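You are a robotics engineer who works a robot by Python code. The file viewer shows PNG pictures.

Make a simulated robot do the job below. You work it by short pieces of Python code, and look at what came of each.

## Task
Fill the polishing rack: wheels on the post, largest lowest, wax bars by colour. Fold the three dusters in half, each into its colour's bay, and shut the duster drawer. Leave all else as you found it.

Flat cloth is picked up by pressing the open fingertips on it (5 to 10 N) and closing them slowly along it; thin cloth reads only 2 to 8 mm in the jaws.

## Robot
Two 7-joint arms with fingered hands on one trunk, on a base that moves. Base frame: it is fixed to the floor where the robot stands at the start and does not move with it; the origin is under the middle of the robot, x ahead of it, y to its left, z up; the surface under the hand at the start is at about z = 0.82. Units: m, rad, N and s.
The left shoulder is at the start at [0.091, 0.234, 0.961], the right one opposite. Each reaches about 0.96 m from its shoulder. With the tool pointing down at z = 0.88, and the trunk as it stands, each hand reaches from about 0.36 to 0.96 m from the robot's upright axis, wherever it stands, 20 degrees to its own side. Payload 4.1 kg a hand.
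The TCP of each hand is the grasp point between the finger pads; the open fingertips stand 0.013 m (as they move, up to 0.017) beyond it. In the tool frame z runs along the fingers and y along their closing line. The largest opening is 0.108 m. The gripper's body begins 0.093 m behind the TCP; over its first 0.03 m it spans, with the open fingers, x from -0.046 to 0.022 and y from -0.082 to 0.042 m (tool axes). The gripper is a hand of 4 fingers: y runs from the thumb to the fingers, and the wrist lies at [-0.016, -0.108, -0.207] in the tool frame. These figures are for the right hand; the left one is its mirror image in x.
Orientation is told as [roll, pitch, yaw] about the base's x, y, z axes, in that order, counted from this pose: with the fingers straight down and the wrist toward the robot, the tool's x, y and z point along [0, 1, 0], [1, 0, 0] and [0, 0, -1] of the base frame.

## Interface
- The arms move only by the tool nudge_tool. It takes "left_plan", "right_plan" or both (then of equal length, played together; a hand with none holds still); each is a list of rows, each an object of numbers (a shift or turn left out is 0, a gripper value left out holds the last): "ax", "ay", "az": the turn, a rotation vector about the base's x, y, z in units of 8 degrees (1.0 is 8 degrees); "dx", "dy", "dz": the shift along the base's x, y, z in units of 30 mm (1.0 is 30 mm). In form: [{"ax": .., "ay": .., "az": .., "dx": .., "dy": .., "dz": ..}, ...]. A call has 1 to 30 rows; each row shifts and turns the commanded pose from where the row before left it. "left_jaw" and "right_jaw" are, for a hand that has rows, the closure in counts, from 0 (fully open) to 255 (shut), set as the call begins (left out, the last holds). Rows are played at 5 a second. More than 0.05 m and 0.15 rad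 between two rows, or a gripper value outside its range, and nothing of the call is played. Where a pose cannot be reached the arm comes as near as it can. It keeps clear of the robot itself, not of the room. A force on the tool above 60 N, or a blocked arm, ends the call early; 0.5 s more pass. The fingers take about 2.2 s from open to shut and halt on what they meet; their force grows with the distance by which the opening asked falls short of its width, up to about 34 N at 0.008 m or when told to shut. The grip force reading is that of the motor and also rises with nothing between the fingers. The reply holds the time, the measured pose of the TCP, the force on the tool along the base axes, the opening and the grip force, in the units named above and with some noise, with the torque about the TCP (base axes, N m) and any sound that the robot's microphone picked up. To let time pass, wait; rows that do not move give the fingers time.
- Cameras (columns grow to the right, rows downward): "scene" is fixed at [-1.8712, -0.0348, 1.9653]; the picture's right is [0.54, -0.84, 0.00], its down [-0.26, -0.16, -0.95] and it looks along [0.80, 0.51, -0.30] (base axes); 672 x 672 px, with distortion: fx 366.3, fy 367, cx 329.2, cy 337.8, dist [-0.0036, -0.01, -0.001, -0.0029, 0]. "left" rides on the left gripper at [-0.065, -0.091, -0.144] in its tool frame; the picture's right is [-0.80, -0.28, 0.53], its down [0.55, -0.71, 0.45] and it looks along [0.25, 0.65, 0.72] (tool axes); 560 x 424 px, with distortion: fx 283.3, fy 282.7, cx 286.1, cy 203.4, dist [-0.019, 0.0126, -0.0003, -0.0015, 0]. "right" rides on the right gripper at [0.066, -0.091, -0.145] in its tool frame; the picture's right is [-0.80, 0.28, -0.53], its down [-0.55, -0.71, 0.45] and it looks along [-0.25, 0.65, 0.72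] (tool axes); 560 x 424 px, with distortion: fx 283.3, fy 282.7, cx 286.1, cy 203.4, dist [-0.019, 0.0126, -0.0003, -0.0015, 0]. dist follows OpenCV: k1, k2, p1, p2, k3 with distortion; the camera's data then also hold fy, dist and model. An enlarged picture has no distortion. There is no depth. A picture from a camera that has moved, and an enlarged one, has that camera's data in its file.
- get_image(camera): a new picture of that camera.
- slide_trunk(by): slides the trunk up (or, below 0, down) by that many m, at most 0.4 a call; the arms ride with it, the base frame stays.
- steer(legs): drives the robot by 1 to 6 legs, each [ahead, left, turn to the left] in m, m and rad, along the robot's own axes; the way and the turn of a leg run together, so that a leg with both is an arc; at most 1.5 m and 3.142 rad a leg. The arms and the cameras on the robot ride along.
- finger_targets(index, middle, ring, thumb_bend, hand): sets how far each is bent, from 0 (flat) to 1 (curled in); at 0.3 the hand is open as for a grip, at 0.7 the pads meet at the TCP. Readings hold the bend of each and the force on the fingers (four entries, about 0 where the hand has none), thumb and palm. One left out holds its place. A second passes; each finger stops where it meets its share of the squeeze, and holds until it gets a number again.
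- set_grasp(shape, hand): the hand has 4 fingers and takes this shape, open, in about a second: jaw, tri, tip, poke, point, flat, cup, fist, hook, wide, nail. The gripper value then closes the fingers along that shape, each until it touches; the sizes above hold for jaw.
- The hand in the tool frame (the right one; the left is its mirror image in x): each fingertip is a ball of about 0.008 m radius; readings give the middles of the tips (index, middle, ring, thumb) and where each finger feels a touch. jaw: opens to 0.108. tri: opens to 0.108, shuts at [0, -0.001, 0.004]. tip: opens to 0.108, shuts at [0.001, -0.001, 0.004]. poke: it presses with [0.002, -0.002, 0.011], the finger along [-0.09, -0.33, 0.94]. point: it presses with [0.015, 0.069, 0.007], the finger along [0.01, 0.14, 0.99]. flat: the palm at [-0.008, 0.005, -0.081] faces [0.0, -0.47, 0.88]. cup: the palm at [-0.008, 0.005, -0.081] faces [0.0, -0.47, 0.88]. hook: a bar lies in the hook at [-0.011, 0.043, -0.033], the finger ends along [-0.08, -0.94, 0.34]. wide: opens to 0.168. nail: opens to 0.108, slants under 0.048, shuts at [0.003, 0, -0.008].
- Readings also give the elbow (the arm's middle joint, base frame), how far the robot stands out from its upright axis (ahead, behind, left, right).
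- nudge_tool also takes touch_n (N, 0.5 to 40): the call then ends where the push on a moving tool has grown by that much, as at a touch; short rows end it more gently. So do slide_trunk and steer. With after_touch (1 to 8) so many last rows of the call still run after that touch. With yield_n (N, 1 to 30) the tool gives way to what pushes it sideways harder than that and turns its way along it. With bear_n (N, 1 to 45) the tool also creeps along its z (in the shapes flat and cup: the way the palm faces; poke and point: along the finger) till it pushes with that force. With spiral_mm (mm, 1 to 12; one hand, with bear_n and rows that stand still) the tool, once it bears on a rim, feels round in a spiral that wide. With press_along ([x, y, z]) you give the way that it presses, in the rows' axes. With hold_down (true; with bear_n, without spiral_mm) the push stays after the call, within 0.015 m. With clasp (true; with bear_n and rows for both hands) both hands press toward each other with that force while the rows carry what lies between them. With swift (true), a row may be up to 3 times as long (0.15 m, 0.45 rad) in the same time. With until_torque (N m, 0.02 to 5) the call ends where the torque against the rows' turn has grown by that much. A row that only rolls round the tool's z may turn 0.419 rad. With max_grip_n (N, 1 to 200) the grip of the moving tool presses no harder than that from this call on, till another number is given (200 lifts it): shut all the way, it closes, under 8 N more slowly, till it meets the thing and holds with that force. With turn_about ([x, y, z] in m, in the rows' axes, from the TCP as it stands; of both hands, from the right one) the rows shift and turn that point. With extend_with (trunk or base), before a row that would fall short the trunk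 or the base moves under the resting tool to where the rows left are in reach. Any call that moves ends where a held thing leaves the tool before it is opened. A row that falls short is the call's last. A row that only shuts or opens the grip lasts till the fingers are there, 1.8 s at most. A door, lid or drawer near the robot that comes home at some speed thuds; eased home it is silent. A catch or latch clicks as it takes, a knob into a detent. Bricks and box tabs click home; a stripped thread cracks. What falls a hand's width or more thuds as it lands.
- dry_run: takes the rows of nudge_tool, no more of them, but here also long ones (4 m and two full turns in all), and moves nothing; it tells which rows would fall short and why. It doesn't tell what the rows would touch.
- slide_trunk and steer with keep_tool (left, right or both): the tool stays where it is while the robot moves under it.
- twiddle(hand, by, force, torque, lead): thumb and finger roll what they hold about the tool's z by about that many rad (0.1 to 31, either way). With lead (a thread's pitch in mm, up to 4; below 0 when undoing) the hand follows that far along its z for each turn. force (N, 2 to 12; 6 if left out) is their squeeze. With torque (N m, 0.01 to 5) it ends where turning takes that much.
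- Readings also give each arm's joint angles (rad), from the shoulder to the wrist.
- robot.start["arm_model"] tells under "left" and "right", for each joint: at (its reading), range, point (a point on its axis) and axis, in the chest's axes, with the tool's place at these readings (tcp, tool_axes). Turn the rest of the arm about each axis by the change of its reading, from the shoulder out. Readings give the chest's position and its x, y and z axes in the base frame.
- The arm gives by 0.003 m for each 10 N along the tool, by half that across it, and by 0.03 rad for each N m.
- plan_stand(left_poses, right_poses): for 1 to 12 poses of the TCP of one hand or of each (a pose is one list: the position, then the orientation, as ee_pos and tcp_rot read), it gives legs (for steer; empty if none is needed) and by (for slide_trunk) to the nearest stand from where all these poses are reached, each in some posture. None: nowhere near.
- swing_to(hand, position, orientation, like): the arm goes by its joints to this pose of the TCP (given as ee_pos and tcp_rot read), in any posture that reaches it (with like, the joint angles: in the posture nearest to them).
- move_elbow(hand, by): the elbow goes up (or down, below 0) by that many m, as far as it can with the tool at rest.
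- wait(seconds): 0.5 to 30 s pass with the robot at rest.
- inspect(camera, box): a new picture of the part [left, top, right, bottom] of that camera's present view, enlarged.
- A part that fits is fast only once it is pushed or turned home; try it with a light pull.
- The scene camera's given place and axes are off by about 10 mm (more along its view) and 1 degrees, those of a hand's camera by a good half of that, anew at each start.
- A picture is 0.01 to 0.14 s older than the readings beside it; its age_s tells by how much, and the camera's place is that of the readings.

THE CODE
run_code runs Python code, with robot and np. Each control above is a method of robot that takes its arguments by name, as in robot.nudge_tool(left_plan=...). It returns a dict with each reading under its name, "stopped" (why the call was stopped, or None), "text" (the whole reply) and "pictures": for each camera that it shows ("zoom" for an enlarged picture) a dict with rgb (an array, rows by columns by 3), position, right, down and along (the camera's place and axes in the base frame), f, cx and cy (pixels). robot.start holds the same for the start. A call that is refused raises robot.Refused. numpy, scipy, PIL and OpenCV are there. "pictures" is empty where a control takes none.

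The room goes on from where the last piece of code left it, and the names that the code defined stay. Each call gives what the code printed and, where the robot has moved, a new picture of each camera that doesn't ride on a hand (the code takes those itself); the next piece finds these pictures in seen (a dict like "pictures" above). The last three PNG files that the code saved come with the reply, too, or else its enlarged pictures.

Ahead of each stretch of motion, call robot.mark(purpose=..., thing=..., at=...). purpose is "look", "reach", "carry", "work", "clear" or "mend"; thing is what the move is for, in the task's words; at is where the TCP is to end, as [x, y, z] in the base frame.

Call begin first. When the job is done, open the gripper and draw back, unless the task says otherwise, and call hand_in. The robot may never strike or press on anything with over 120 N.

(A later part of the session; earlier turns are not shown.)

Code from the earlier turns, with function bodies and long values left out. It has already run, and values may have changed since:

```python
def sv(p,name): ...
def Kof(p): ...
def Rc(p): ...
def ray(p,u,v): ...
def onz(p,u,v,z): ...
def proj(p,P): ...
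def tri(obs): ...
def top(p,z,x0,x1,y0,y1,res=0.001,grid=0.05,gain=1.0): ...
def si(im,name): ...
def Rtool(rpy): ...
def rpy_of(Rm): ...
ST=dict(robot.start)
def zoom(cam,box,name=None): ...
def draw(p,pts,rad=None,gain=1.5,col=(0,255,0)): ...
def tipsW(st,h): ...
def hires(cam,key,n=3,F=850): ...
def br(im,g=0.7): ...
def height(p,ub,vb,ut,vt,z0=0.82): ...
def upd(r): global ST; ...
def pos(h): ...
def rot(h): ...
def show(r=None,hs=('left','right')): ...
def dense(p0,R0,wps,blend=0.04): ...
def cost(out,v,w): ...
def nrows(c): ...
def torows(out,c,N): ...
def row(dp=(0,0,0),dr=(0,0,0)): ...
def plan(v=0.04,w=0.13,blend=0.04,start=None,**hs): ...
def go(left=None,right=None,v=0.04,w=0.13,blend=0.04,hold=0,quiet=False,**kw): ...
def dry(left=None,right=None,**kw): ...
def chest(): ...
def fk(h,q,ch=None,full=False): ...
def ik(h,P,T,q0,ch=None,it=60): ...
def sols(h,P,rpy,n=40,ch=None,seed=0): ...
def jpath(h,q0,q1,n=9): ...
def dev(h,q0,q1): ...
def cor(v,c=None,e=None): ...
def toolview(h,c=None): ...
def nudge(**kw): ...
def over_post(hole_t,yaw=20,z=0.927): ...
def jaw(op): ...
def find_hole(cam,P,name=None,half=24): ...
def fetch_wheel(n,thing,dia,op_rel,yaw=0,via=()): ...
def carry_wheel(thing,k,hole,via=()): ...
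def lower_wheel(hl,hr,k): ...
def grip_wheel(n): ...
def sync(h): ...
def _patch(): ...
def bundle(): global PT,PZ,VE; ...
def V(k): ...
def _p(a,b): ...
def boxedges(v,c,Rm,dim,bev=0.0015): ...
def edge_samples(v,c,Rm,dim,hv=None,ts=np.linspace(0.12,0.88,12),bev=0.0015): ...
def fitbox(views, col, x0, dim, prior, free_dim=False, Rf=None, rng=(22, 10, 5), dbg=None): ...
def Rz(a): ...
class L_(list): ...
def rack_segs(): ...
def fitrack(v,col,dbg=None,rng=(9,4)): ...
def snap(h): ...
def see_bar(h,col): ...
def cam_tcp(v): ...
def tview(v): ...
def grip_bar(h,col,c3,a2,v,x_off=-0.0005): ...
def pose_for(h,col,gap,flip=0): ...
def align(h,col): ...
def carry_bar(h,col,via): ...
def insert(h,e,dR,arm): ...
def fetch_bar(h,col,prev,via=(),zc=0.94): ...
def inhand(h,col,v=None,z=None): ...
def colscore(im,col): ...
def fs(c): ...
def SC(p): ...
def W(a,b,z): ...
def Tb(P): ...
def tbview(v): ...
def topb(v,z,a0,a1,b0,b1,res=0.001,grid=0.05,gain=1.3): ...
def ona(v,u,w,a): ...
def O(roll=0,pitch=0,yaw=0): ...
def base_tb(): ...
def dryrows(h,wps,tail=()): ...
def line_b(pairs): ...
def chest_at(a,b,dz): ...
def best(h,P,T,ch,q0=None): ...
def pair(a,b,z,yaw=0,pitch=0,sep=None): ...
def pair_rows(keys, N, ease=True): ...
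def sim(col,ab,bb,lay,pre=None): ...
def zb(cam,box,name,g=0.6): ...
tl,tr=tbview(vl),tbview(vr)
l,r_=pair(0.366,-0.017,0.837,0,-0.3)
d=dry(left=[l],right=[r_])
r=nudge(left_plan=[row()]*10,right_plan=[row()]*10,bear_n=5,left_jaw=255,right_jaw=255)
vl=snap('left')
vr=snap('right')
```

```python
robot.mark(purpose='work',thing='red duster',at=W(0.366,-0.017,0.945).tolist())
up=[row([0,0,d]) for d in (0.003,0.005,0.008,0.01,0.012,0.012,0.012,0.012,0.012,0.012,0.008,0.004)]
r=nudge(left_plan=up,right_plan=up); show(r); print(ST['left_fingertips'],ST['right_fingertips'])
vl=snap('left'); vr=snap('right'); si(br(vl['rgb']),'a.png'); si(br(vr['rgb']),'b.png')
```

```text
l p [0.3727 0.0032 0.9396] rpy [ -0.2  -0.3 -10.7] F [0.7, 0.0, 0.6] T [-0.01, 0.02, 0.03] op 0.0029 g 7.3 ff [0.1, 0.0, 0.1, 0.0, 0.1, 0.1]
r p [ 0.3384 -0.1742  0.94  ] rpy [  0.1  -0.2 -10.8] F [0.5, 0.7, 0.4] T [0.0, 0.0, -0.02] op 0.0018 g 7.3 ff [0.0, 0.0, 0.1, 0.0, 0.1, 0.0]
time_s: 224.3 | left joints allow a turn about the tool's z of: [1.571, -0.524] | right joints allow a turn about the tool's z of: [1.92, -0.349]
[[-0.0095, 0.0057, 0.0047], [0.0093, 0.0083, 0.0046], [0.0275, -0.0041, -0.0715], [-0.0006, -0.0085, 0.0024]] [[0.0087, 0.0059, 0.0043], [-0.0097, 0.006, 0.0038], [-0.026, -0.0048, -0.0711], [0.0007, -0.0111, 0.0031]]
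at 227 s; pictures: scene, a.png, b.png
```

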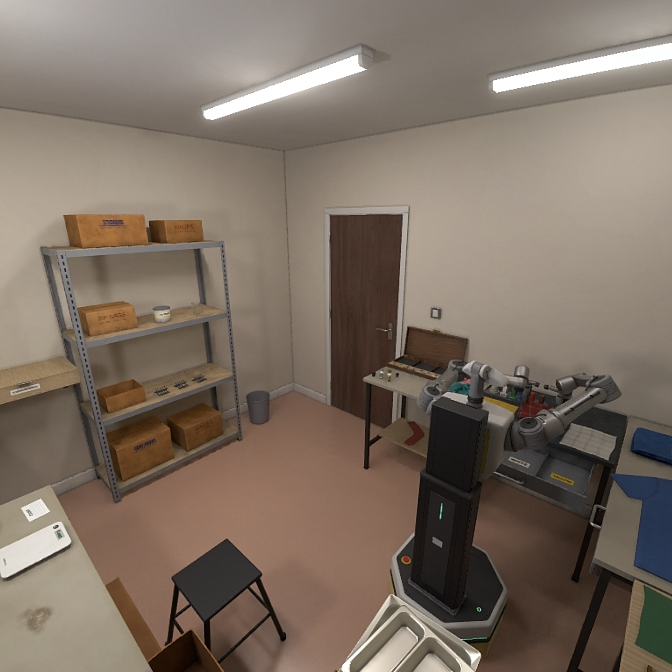

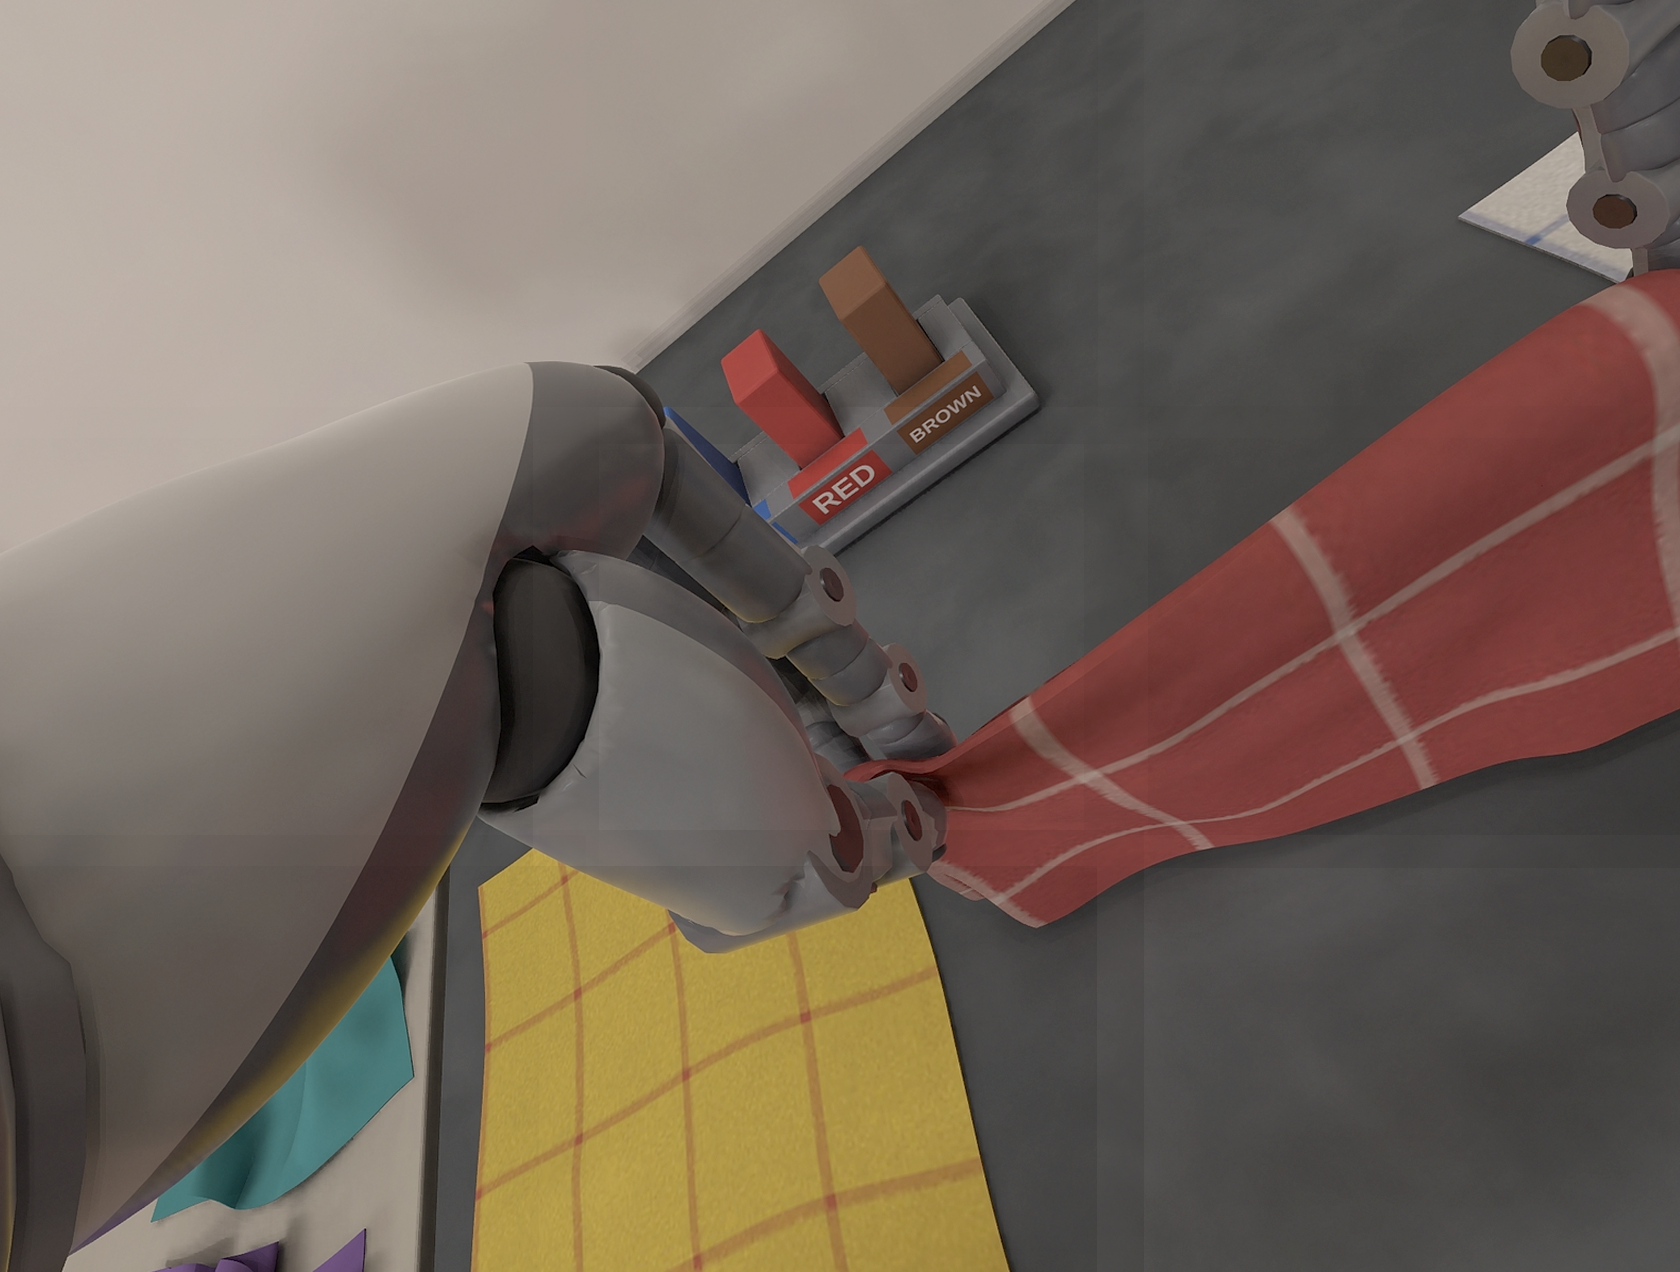

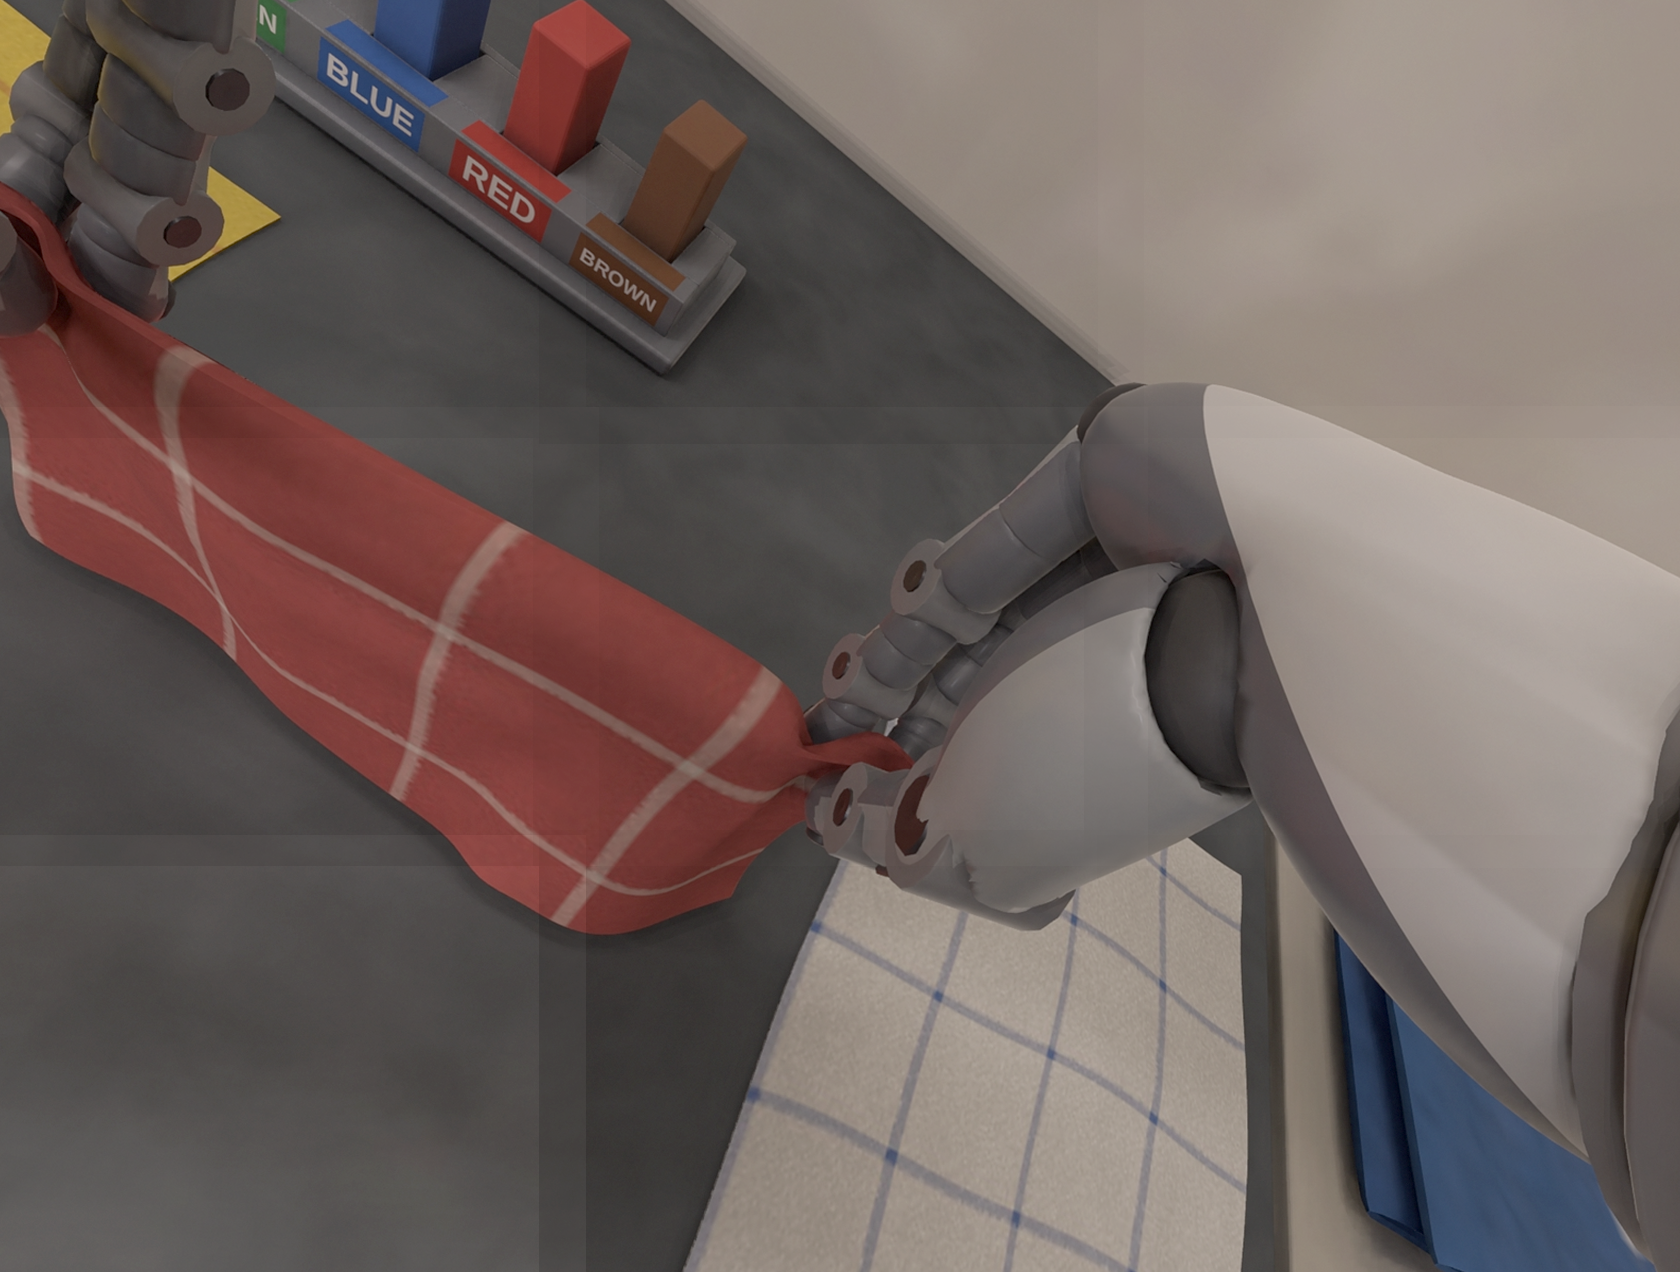

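```python
tl,tr=tbview(vl),tbview(vr)
for n,a,b in [('corner',(1040,926),(35,538)),('bot a',(1200,848),(228,657)),('bot b',(1428,785),(399,798)),('s5 b',(1408,738),(413,749)),('s4 b',(1347,632),(446,632)),('crest b',(1280,515),(511,524)),('s4 a',(1090,780),(180,475))]:
    print(n,tri([(tl,*a),(tr,*b)]))
p=zoom('scene',[505,380,565,440],'c.png')
def mid():
    l,r=Tb(pos('left')),Tb(pos('right')); return (l+r)/2,np.linalg.norm(l-r)/2
m,s=mid(); print(m,s)
keys=[(*m,0,0),(0.27,0.02,0.945,-35,0),(0.10,0.10,0.93,-78,0),(0.056,0.19,0.90,-90,0),(0.056,0.272,0.87,-90,0),(0.056,0.265,0.825,-90,0),(0.056,0.16,0.75,-90,0)]
pl=pair_rows(keys,30); print(robot.dry_run(**pl)['text'])
```

```text
corner (array([0.3614, 0.0849, 0.8285]), [0.0006, 0.0006])
bot a (array([0.3579, 0.0309, 0.8314]), [0.0012, 0.0012])
bot b (array([ 0.3442, -0.0265,  0.8364]), [0.0005, 0.0005])
s5 b (array([ 0.3439, -0.0242,  0.8753]), [0.0005, 0.0005])
s4 b (array([ 0.347 , -0.0195,  0.9305]), [0.0006, 0.0006])
crest b (array([ 0.3588, -0.0194,  0.9564]), [0.0006, 0.0006])
s4 a (array([0.3506, 0.0351, 0.9229]), [0.0005, 0.0005])
[ 0.3653 -0.0177  0.9398] 0.09034297150304499
every row is in reach
left fingertips at the last pose, as now bent (base frame): [[0.164, 0.127, 0.746], [0.182, 0.122, 0.747], [0.202, 0.13, 0.822], [0.175, 0.14, 0.748]]
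right fingertips at the last pose, as now bent (base frame): [[0.007, 0.157, 0.747], [-0.013, 0.16, 0.748], [-0.028, 0.175, 0.822], [0.001, 0.174, 0.748]]
at 227 s; pictures: scene, c.png
```

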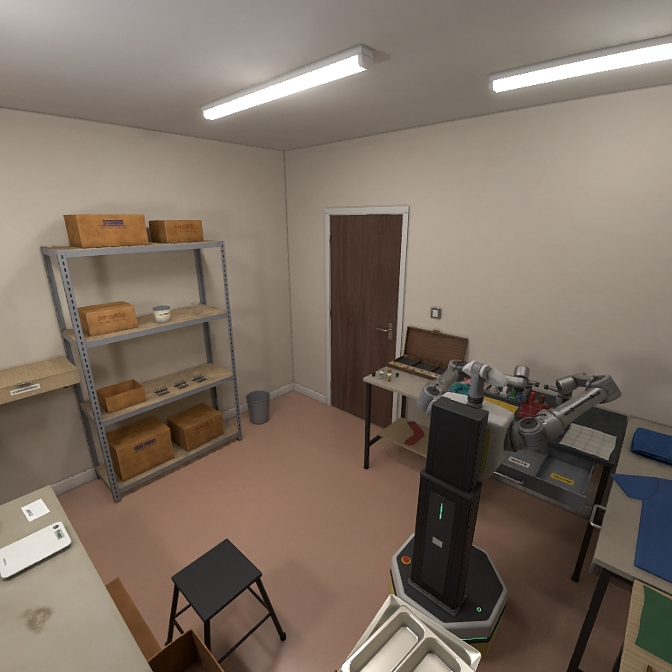

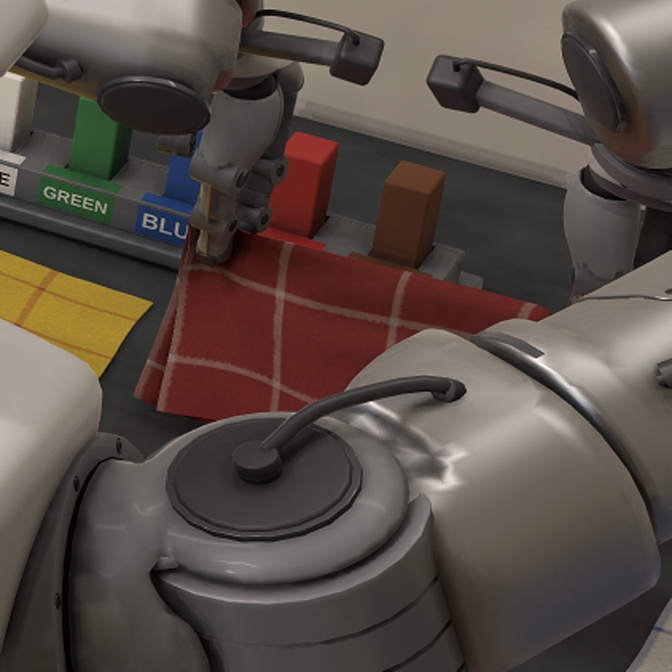

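```python
SEP=0.0903; AC=0.054
robot.mark(purpose='carry',thing='red duster',at=W(AC,0.16,0.745).tolist())
keys=[(*m,0,0),(0.27,0.02,0.95,-35,0),(0.10,0.11,0.94,-78,0),(AC,0.20,0.905,-90,0),(AC,0.245,0.872,-90,0),(AC,0.268,0.845,-90,0)]
pl=pair_rows(keys,24); d=robot.dry_run(**pl); print(d['text'].split('\n')[0])
if 'every row' in d['text']:
    r=nudge(**pl); show(r); print(Tb(pos('left')),Tb(pos('right')),ST['left_joint angles'],ST['right_joint angles'])
    vl=snap('left'); vr=snap('right'); si(br(vl['rgb']),'a.png'); si(br(vr['rgb']),'b.png')
```

```text
right hand would fall short: row 21 (row 21: the arm would meet the robot's body; short by 0.009 m and 0.0 rad; the last pose is in reach with the trunk moved by 0.05 m; with extend_with the robot looks for a place from which the rows are in reach)
at 227 s; pictures: scene
```

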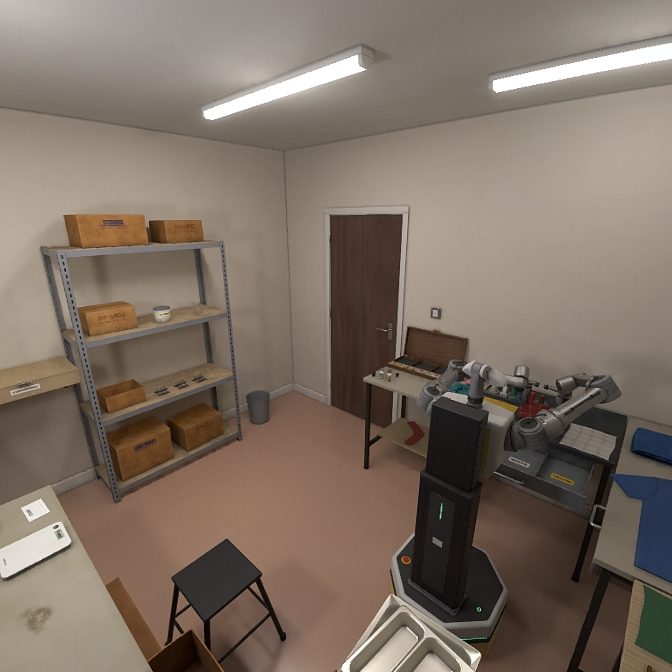

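```python
AC=0.06
keys=[(*m,0,0),(0.27,0.02,0.95,-35,0),(0.10,0.10,0.937,-78,0),(AC,0.18,0.895,-90,0),(AC,0.235,0.865,-90,0),(AC,0.268,0.843,-90,0)]
pl=pair_rows(keys,24); d=robot.dry_run(**pl); print(d['text'].split('\n')[0])
if 'every row' in d['text']:
    r=nudge(**pl); show(r); print(Tb(pos('left')),Tb(pos('right')),ST['left_joint angles'],ST['right_joint angles'])
    vl=snap('left'); vr=snap('right'); si(br(vl['rgb']),'a.png'); si(br(vr['rgb']),'b.png')
```

```text
right hand would fall short: row 22 (row 22: the arm would meet the robot's body; short by 0.014 m and 0.0 rad; the last pose is in reach with the trunk moved by 0.05 m; with extend_with the robot looks for a place from which the rows are in reach)
at 227 s; pictures: scene
```

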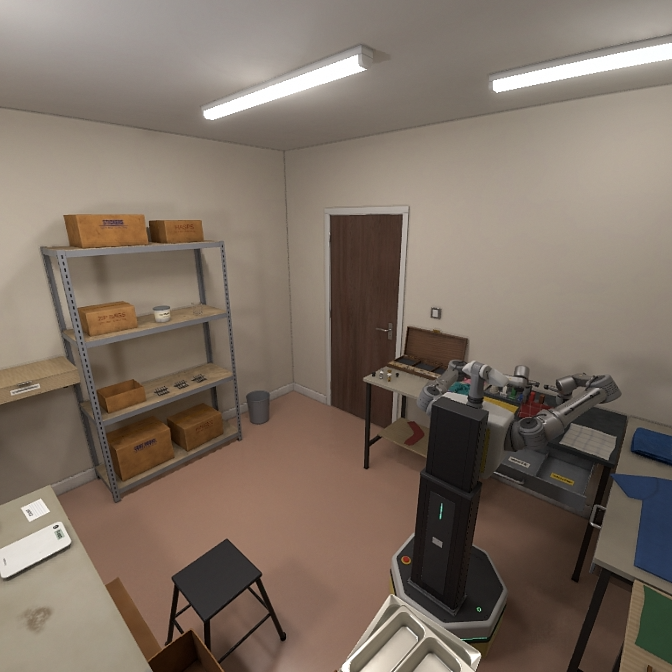

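```python
AC=0.056
keys=[(*m,0,0),(0.27,0.02,0.95,-35,0),(0.11,0.08,0.94,-75,0),(AC,0.12,0.92,-90,0)]
pl=pair_rows(keys,20); d=robot.dry_run(**pl); print(d['text'].split('\n')[0])
def resync():
    for h in('left','right'): sync(h)
if 'every row' in d['text']:
    r=nudge(**pl); show(r)
    if not r['stopped']:
        r=upd(robot.steer(legs=[[0,0.11,0]])); resync(); show(r); print(base_tb())
        print(Tb(pos('left')),Tb(pos('right')),ST['left_joint angles'],ST['right_joint angles'])
    vl=snap('left'); vr=snap('right'); si(br(vl['rgb']),'a.png'); si(br(vr['rgb']),'b.png')
```

```text
every row is in reach
l p [0.1664 0.0898 0.9213] rpy [   0.2   -0.4 -100.9] F [0.3, -0.3, -0.2] T [-0.01, -0.03, -0.01] op 0.0004 g 6.9 ff [0.0, 0.0, 0.1, 0.1, 0.1, 0.0]
r p [-0.0092  0.1253  0.9211] rpy [  -0.3   -0.4 -100.9] F [-0.3, 0.0, 0.8] T [0.0, 0.02, 0.01] op 0.0006 g 7.2 ff [0.1, 0.0, 0.1, 0.0, 0.1, 0.1]
time_s: 232.2 | left joints allow a turn about the tool's z of: [2.793, 0.0] | right joints allow a turn about the tool's z of: [0.0, -4.363]
l p [0.1869 0.1975 0.9216] rpy [   0.2   -0.4 -100.9] F [0.6, -0.6, 0.1] T [-0.01, -0.02, 0.03] op 0.0004 g 6.6 ff [0.0, 0.1, 0.0, 0.0, 0.1, 0.1]
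r p [0.0103 0.233  0.9203] rpy [  -0.3   -0.4 -100.9] F [-0.1, 0.1, -0.4] T [0.0, 0.02, -0.02] op 0.0006 g 6.8 ff [0.0, 0.0, 0.0, 0.0, 0.1, 0.0]
time_s: 234.6
(array([-0.3985,  0.2272]), -0.2507896665118068)
[0.1468 0.2289 0.9216] [-0.0333  0.2308  0.9203] [1.398, 0.89, -1.189, 2.058, 1.702, -0.944, -0.154] [2.278, 0.304, -1.97, 1.881, -0.93, 1.424, -0.009]
at 236 s; pictures: scene, a.png, b.png
```

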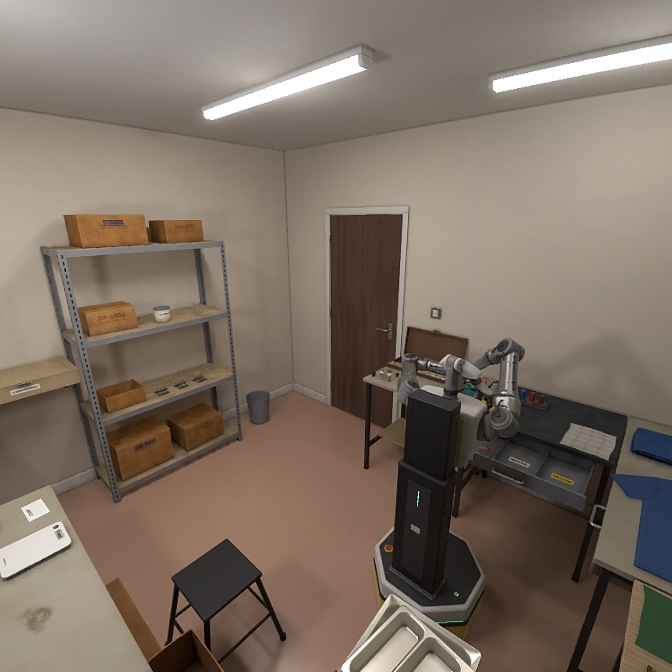

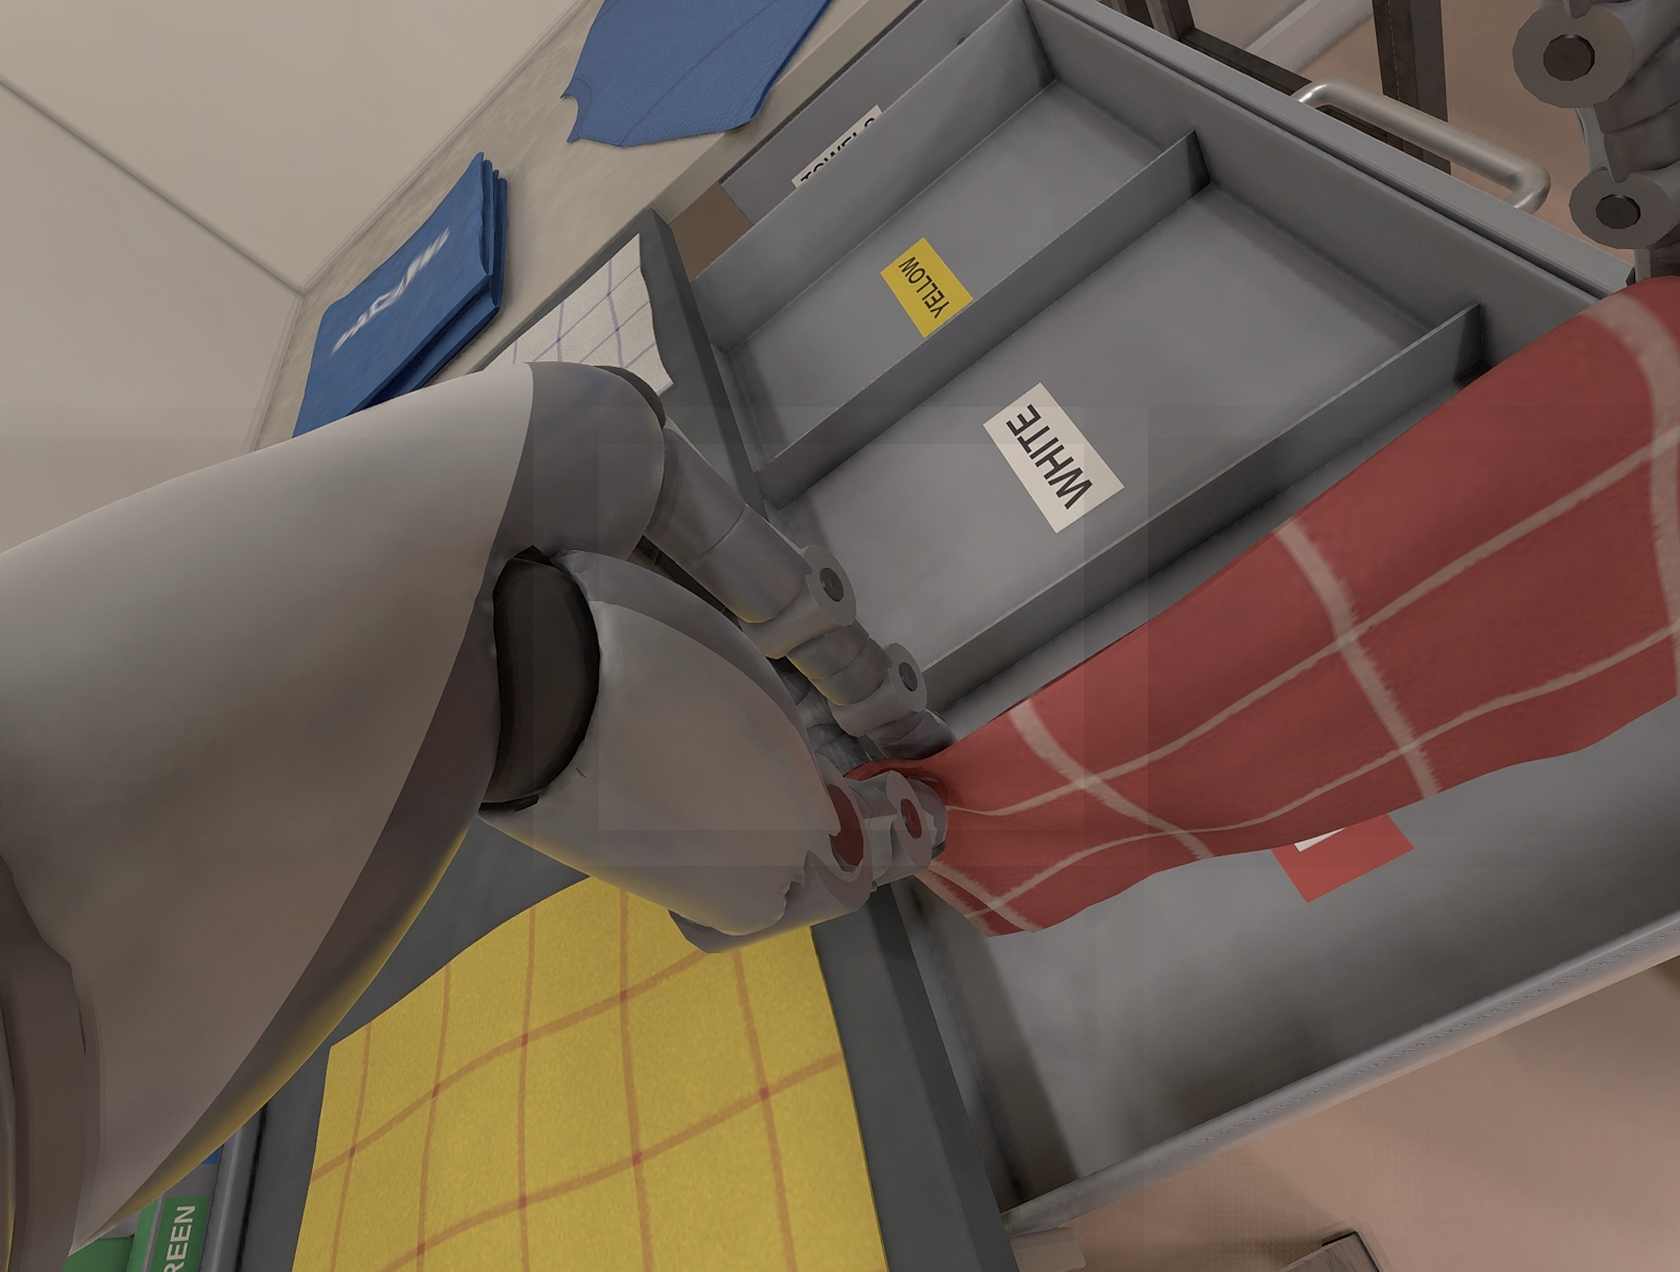

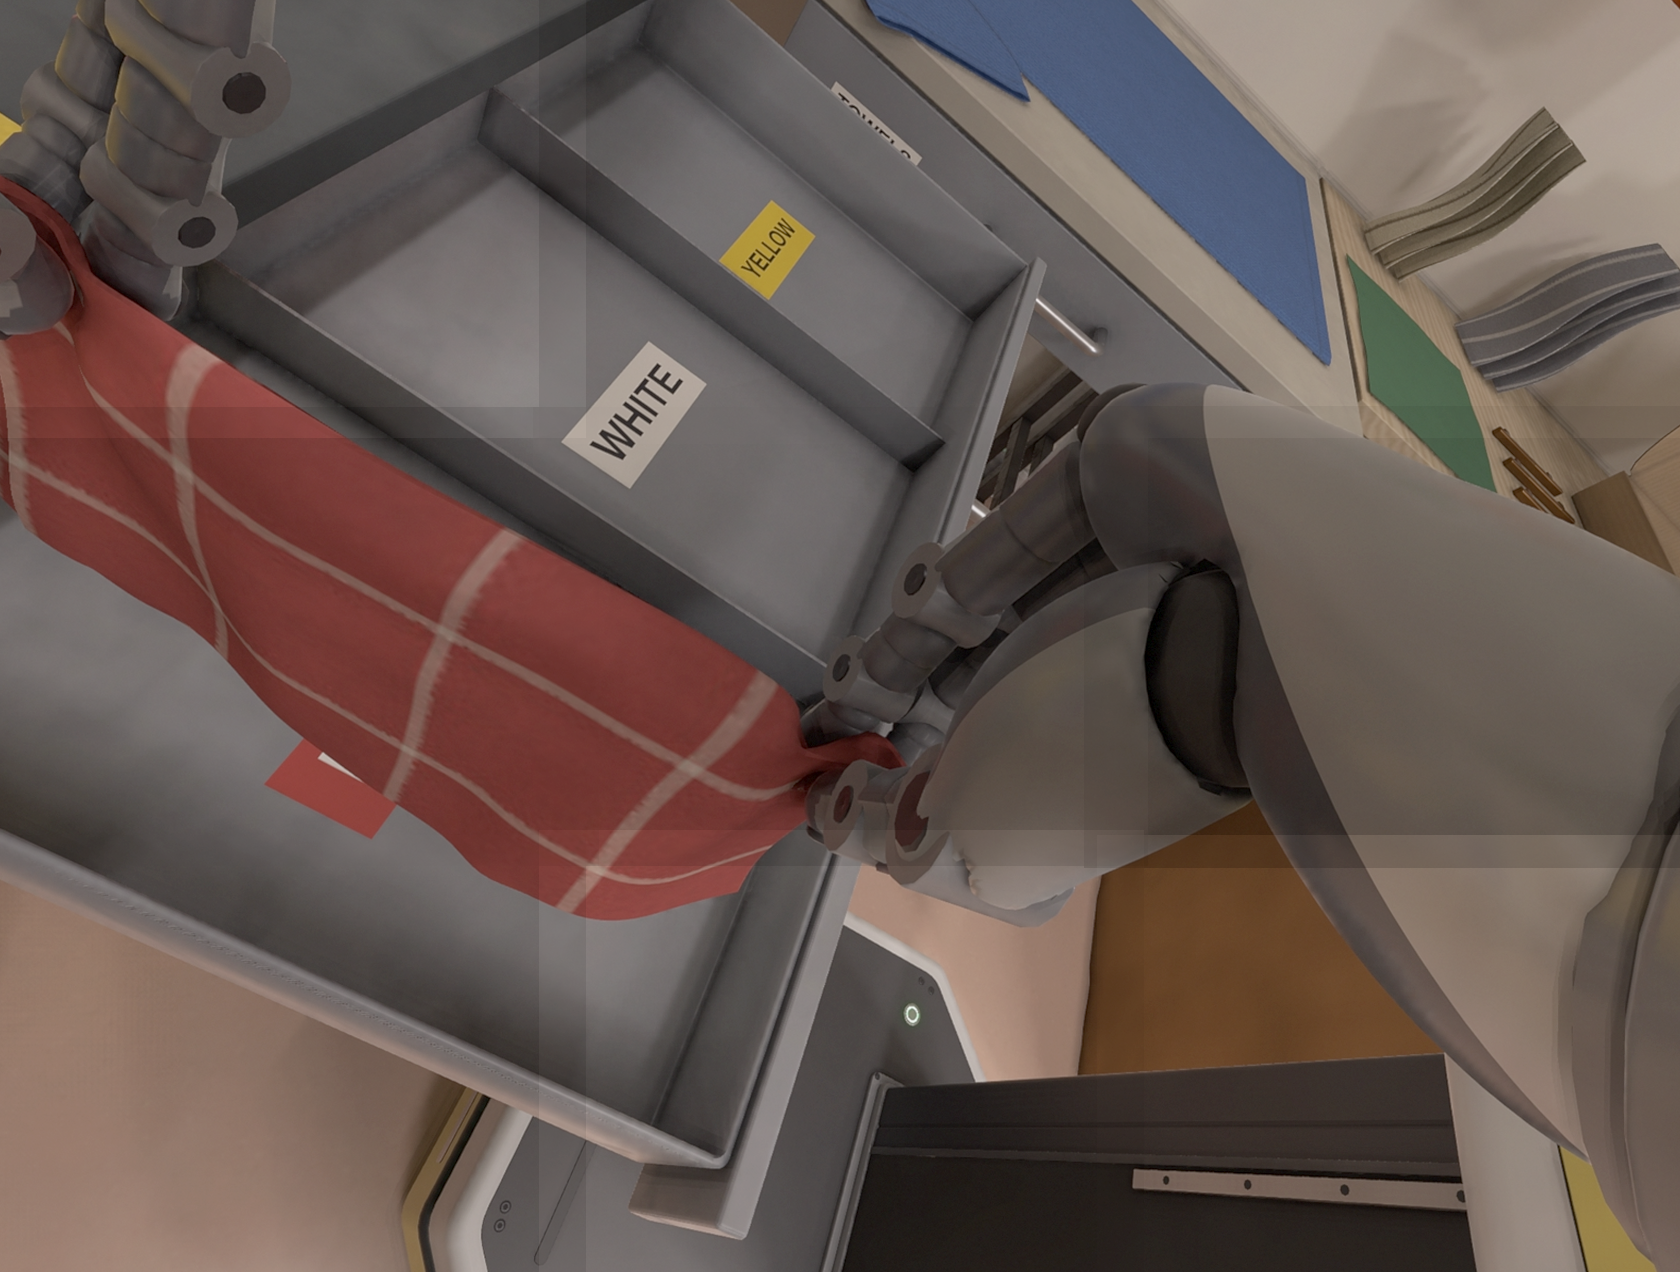

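```python
tl,tr=tbview(vl),tbview(vr)
print('WHITE label',onz(tr,562,441,0.72),onz(tr,630,489,0.72),onz(tr,706,384,0.72),'front',onz(tr,746,1237,0.791),'cabinet',onz(tr,1080,1072,0),onz(tr,1100,880,0))
m,s=mid(); print(m,s)
keys=[(*m,-90,0),(AC,0.24,0.875,-90,0),(AC,0.268,0.843,-90,0)]
pl=pair_rows(keys,7)
keys2=[(AC,0.268,0.843,-90,0),(AC,0.245,0.824,-90,3),(AC,0.208,0.797,-90,9),(AC,0.172,0.766,-90,14),(AC,0.157,0.745,-90,15)]
p2=pair_rows(keys2,13)
both={k:pl[k]+p2[k] for k in pl}
d=robot.dry_run(**both); print(d['text'].split('\n')[0])
if 'every row' in d['text']:
    r=nudge(**both); show(r); print(Tb(pos('left')),Tb(pos('right')))
    vl=snap('left'); vr=snap('right'); si(br(vl['rgb']),'a.png'); si(br(vr['rgb']),'b.png')
```

```text
WHITE label [0.0904 0.034  0.72  ] [0.0499 0.0349 0.72  ] [ 0.0505 -0.0657  0.72  ] front [-0.1062  0.3095  0.791 ] cabinet [-0.9741 -0.1084  0.    ] [-0.9732 -0.4333  0.    ]
[0.0567 0.2299 0.9209] 0.09006872376135902
left hand would fall short: row 16, 19 (row 16: the arm would meet the other arm; short by 0.009 m and 0.017 rad; another posture of the arm reaches the last pose; with extend_with the robot looks for a place from which the rows are in reach)
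at 236 s; pictures: scene
```

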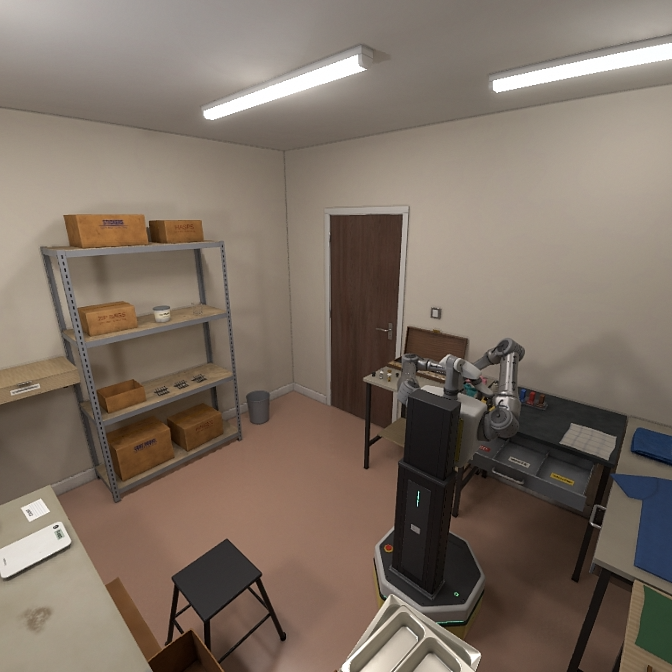

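```python
for pt in (10,5,0):
    keys2=[(AC,0.268,0.843,-90,0),(AC,0.245,0.824,-90,0.2*pt),(AC,0.208,0.797,-90,0.6*pt),(AC,0.172,0.766,-90,0.9*pt),(AC,0.156,0.742,-90,pt)]
    p2=pair_rows(keys2,13); both={k:pl[k]+p2[k] for k in pl}
    d=robot.dry_run(**both); print(pt,d['text'].split('\n')[0])
    if 'every row' in d['text']: break
if 'every row' in d['text']:
    r=nudge(**both); show(r); print(Tb(pos('left')),Tb(pos('right')))
    vl=snap('left'); vr=snap('right'); si(br(vl['rgb']),'a.png'); si(br(vr['rgb']),'b.png')
```

```text
10 left hand would fall short: row 18 (row 18: the arm would meet the other arm; short by 0.004 m and 0.0 rad; another posture of the arm reaches the last pose; with extend_with the robot looks for a place from which the rows are in reach)
5 every row is in reach
l p [0.1729 0.1237 0.7426] rpy [  -0.1    4.5 -101. ] F [0.9, 0.7, 0.3] T [0.01, 0.02, 0.02] op 0.0005 g 7.3 ff [0.1, 0.0, 0.1, 0.0, 0.0, 0.0]
r p [-0.0041  0.1599  0.7416] rpy [  -0.1    4.4 -100.8] F [-0.2, -0.1, 0.5] T [0.03, -0.02, 0.0] op 0.0006 g 7.2 ff [0.1, 0.0, 0.1, 0.0, 0.0, 0.1]
time_s: 242.7 | left joints allow a turn about the tool's z of: [2.094, 0.0] | right joints allow a turn about the tool's z of: [0.0, -1.396]
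[0.1468 0.1538 0.7426] [-0.0339  0.1563  0.7416]
at 243 s; pictures: scene, a.png, b.png
```

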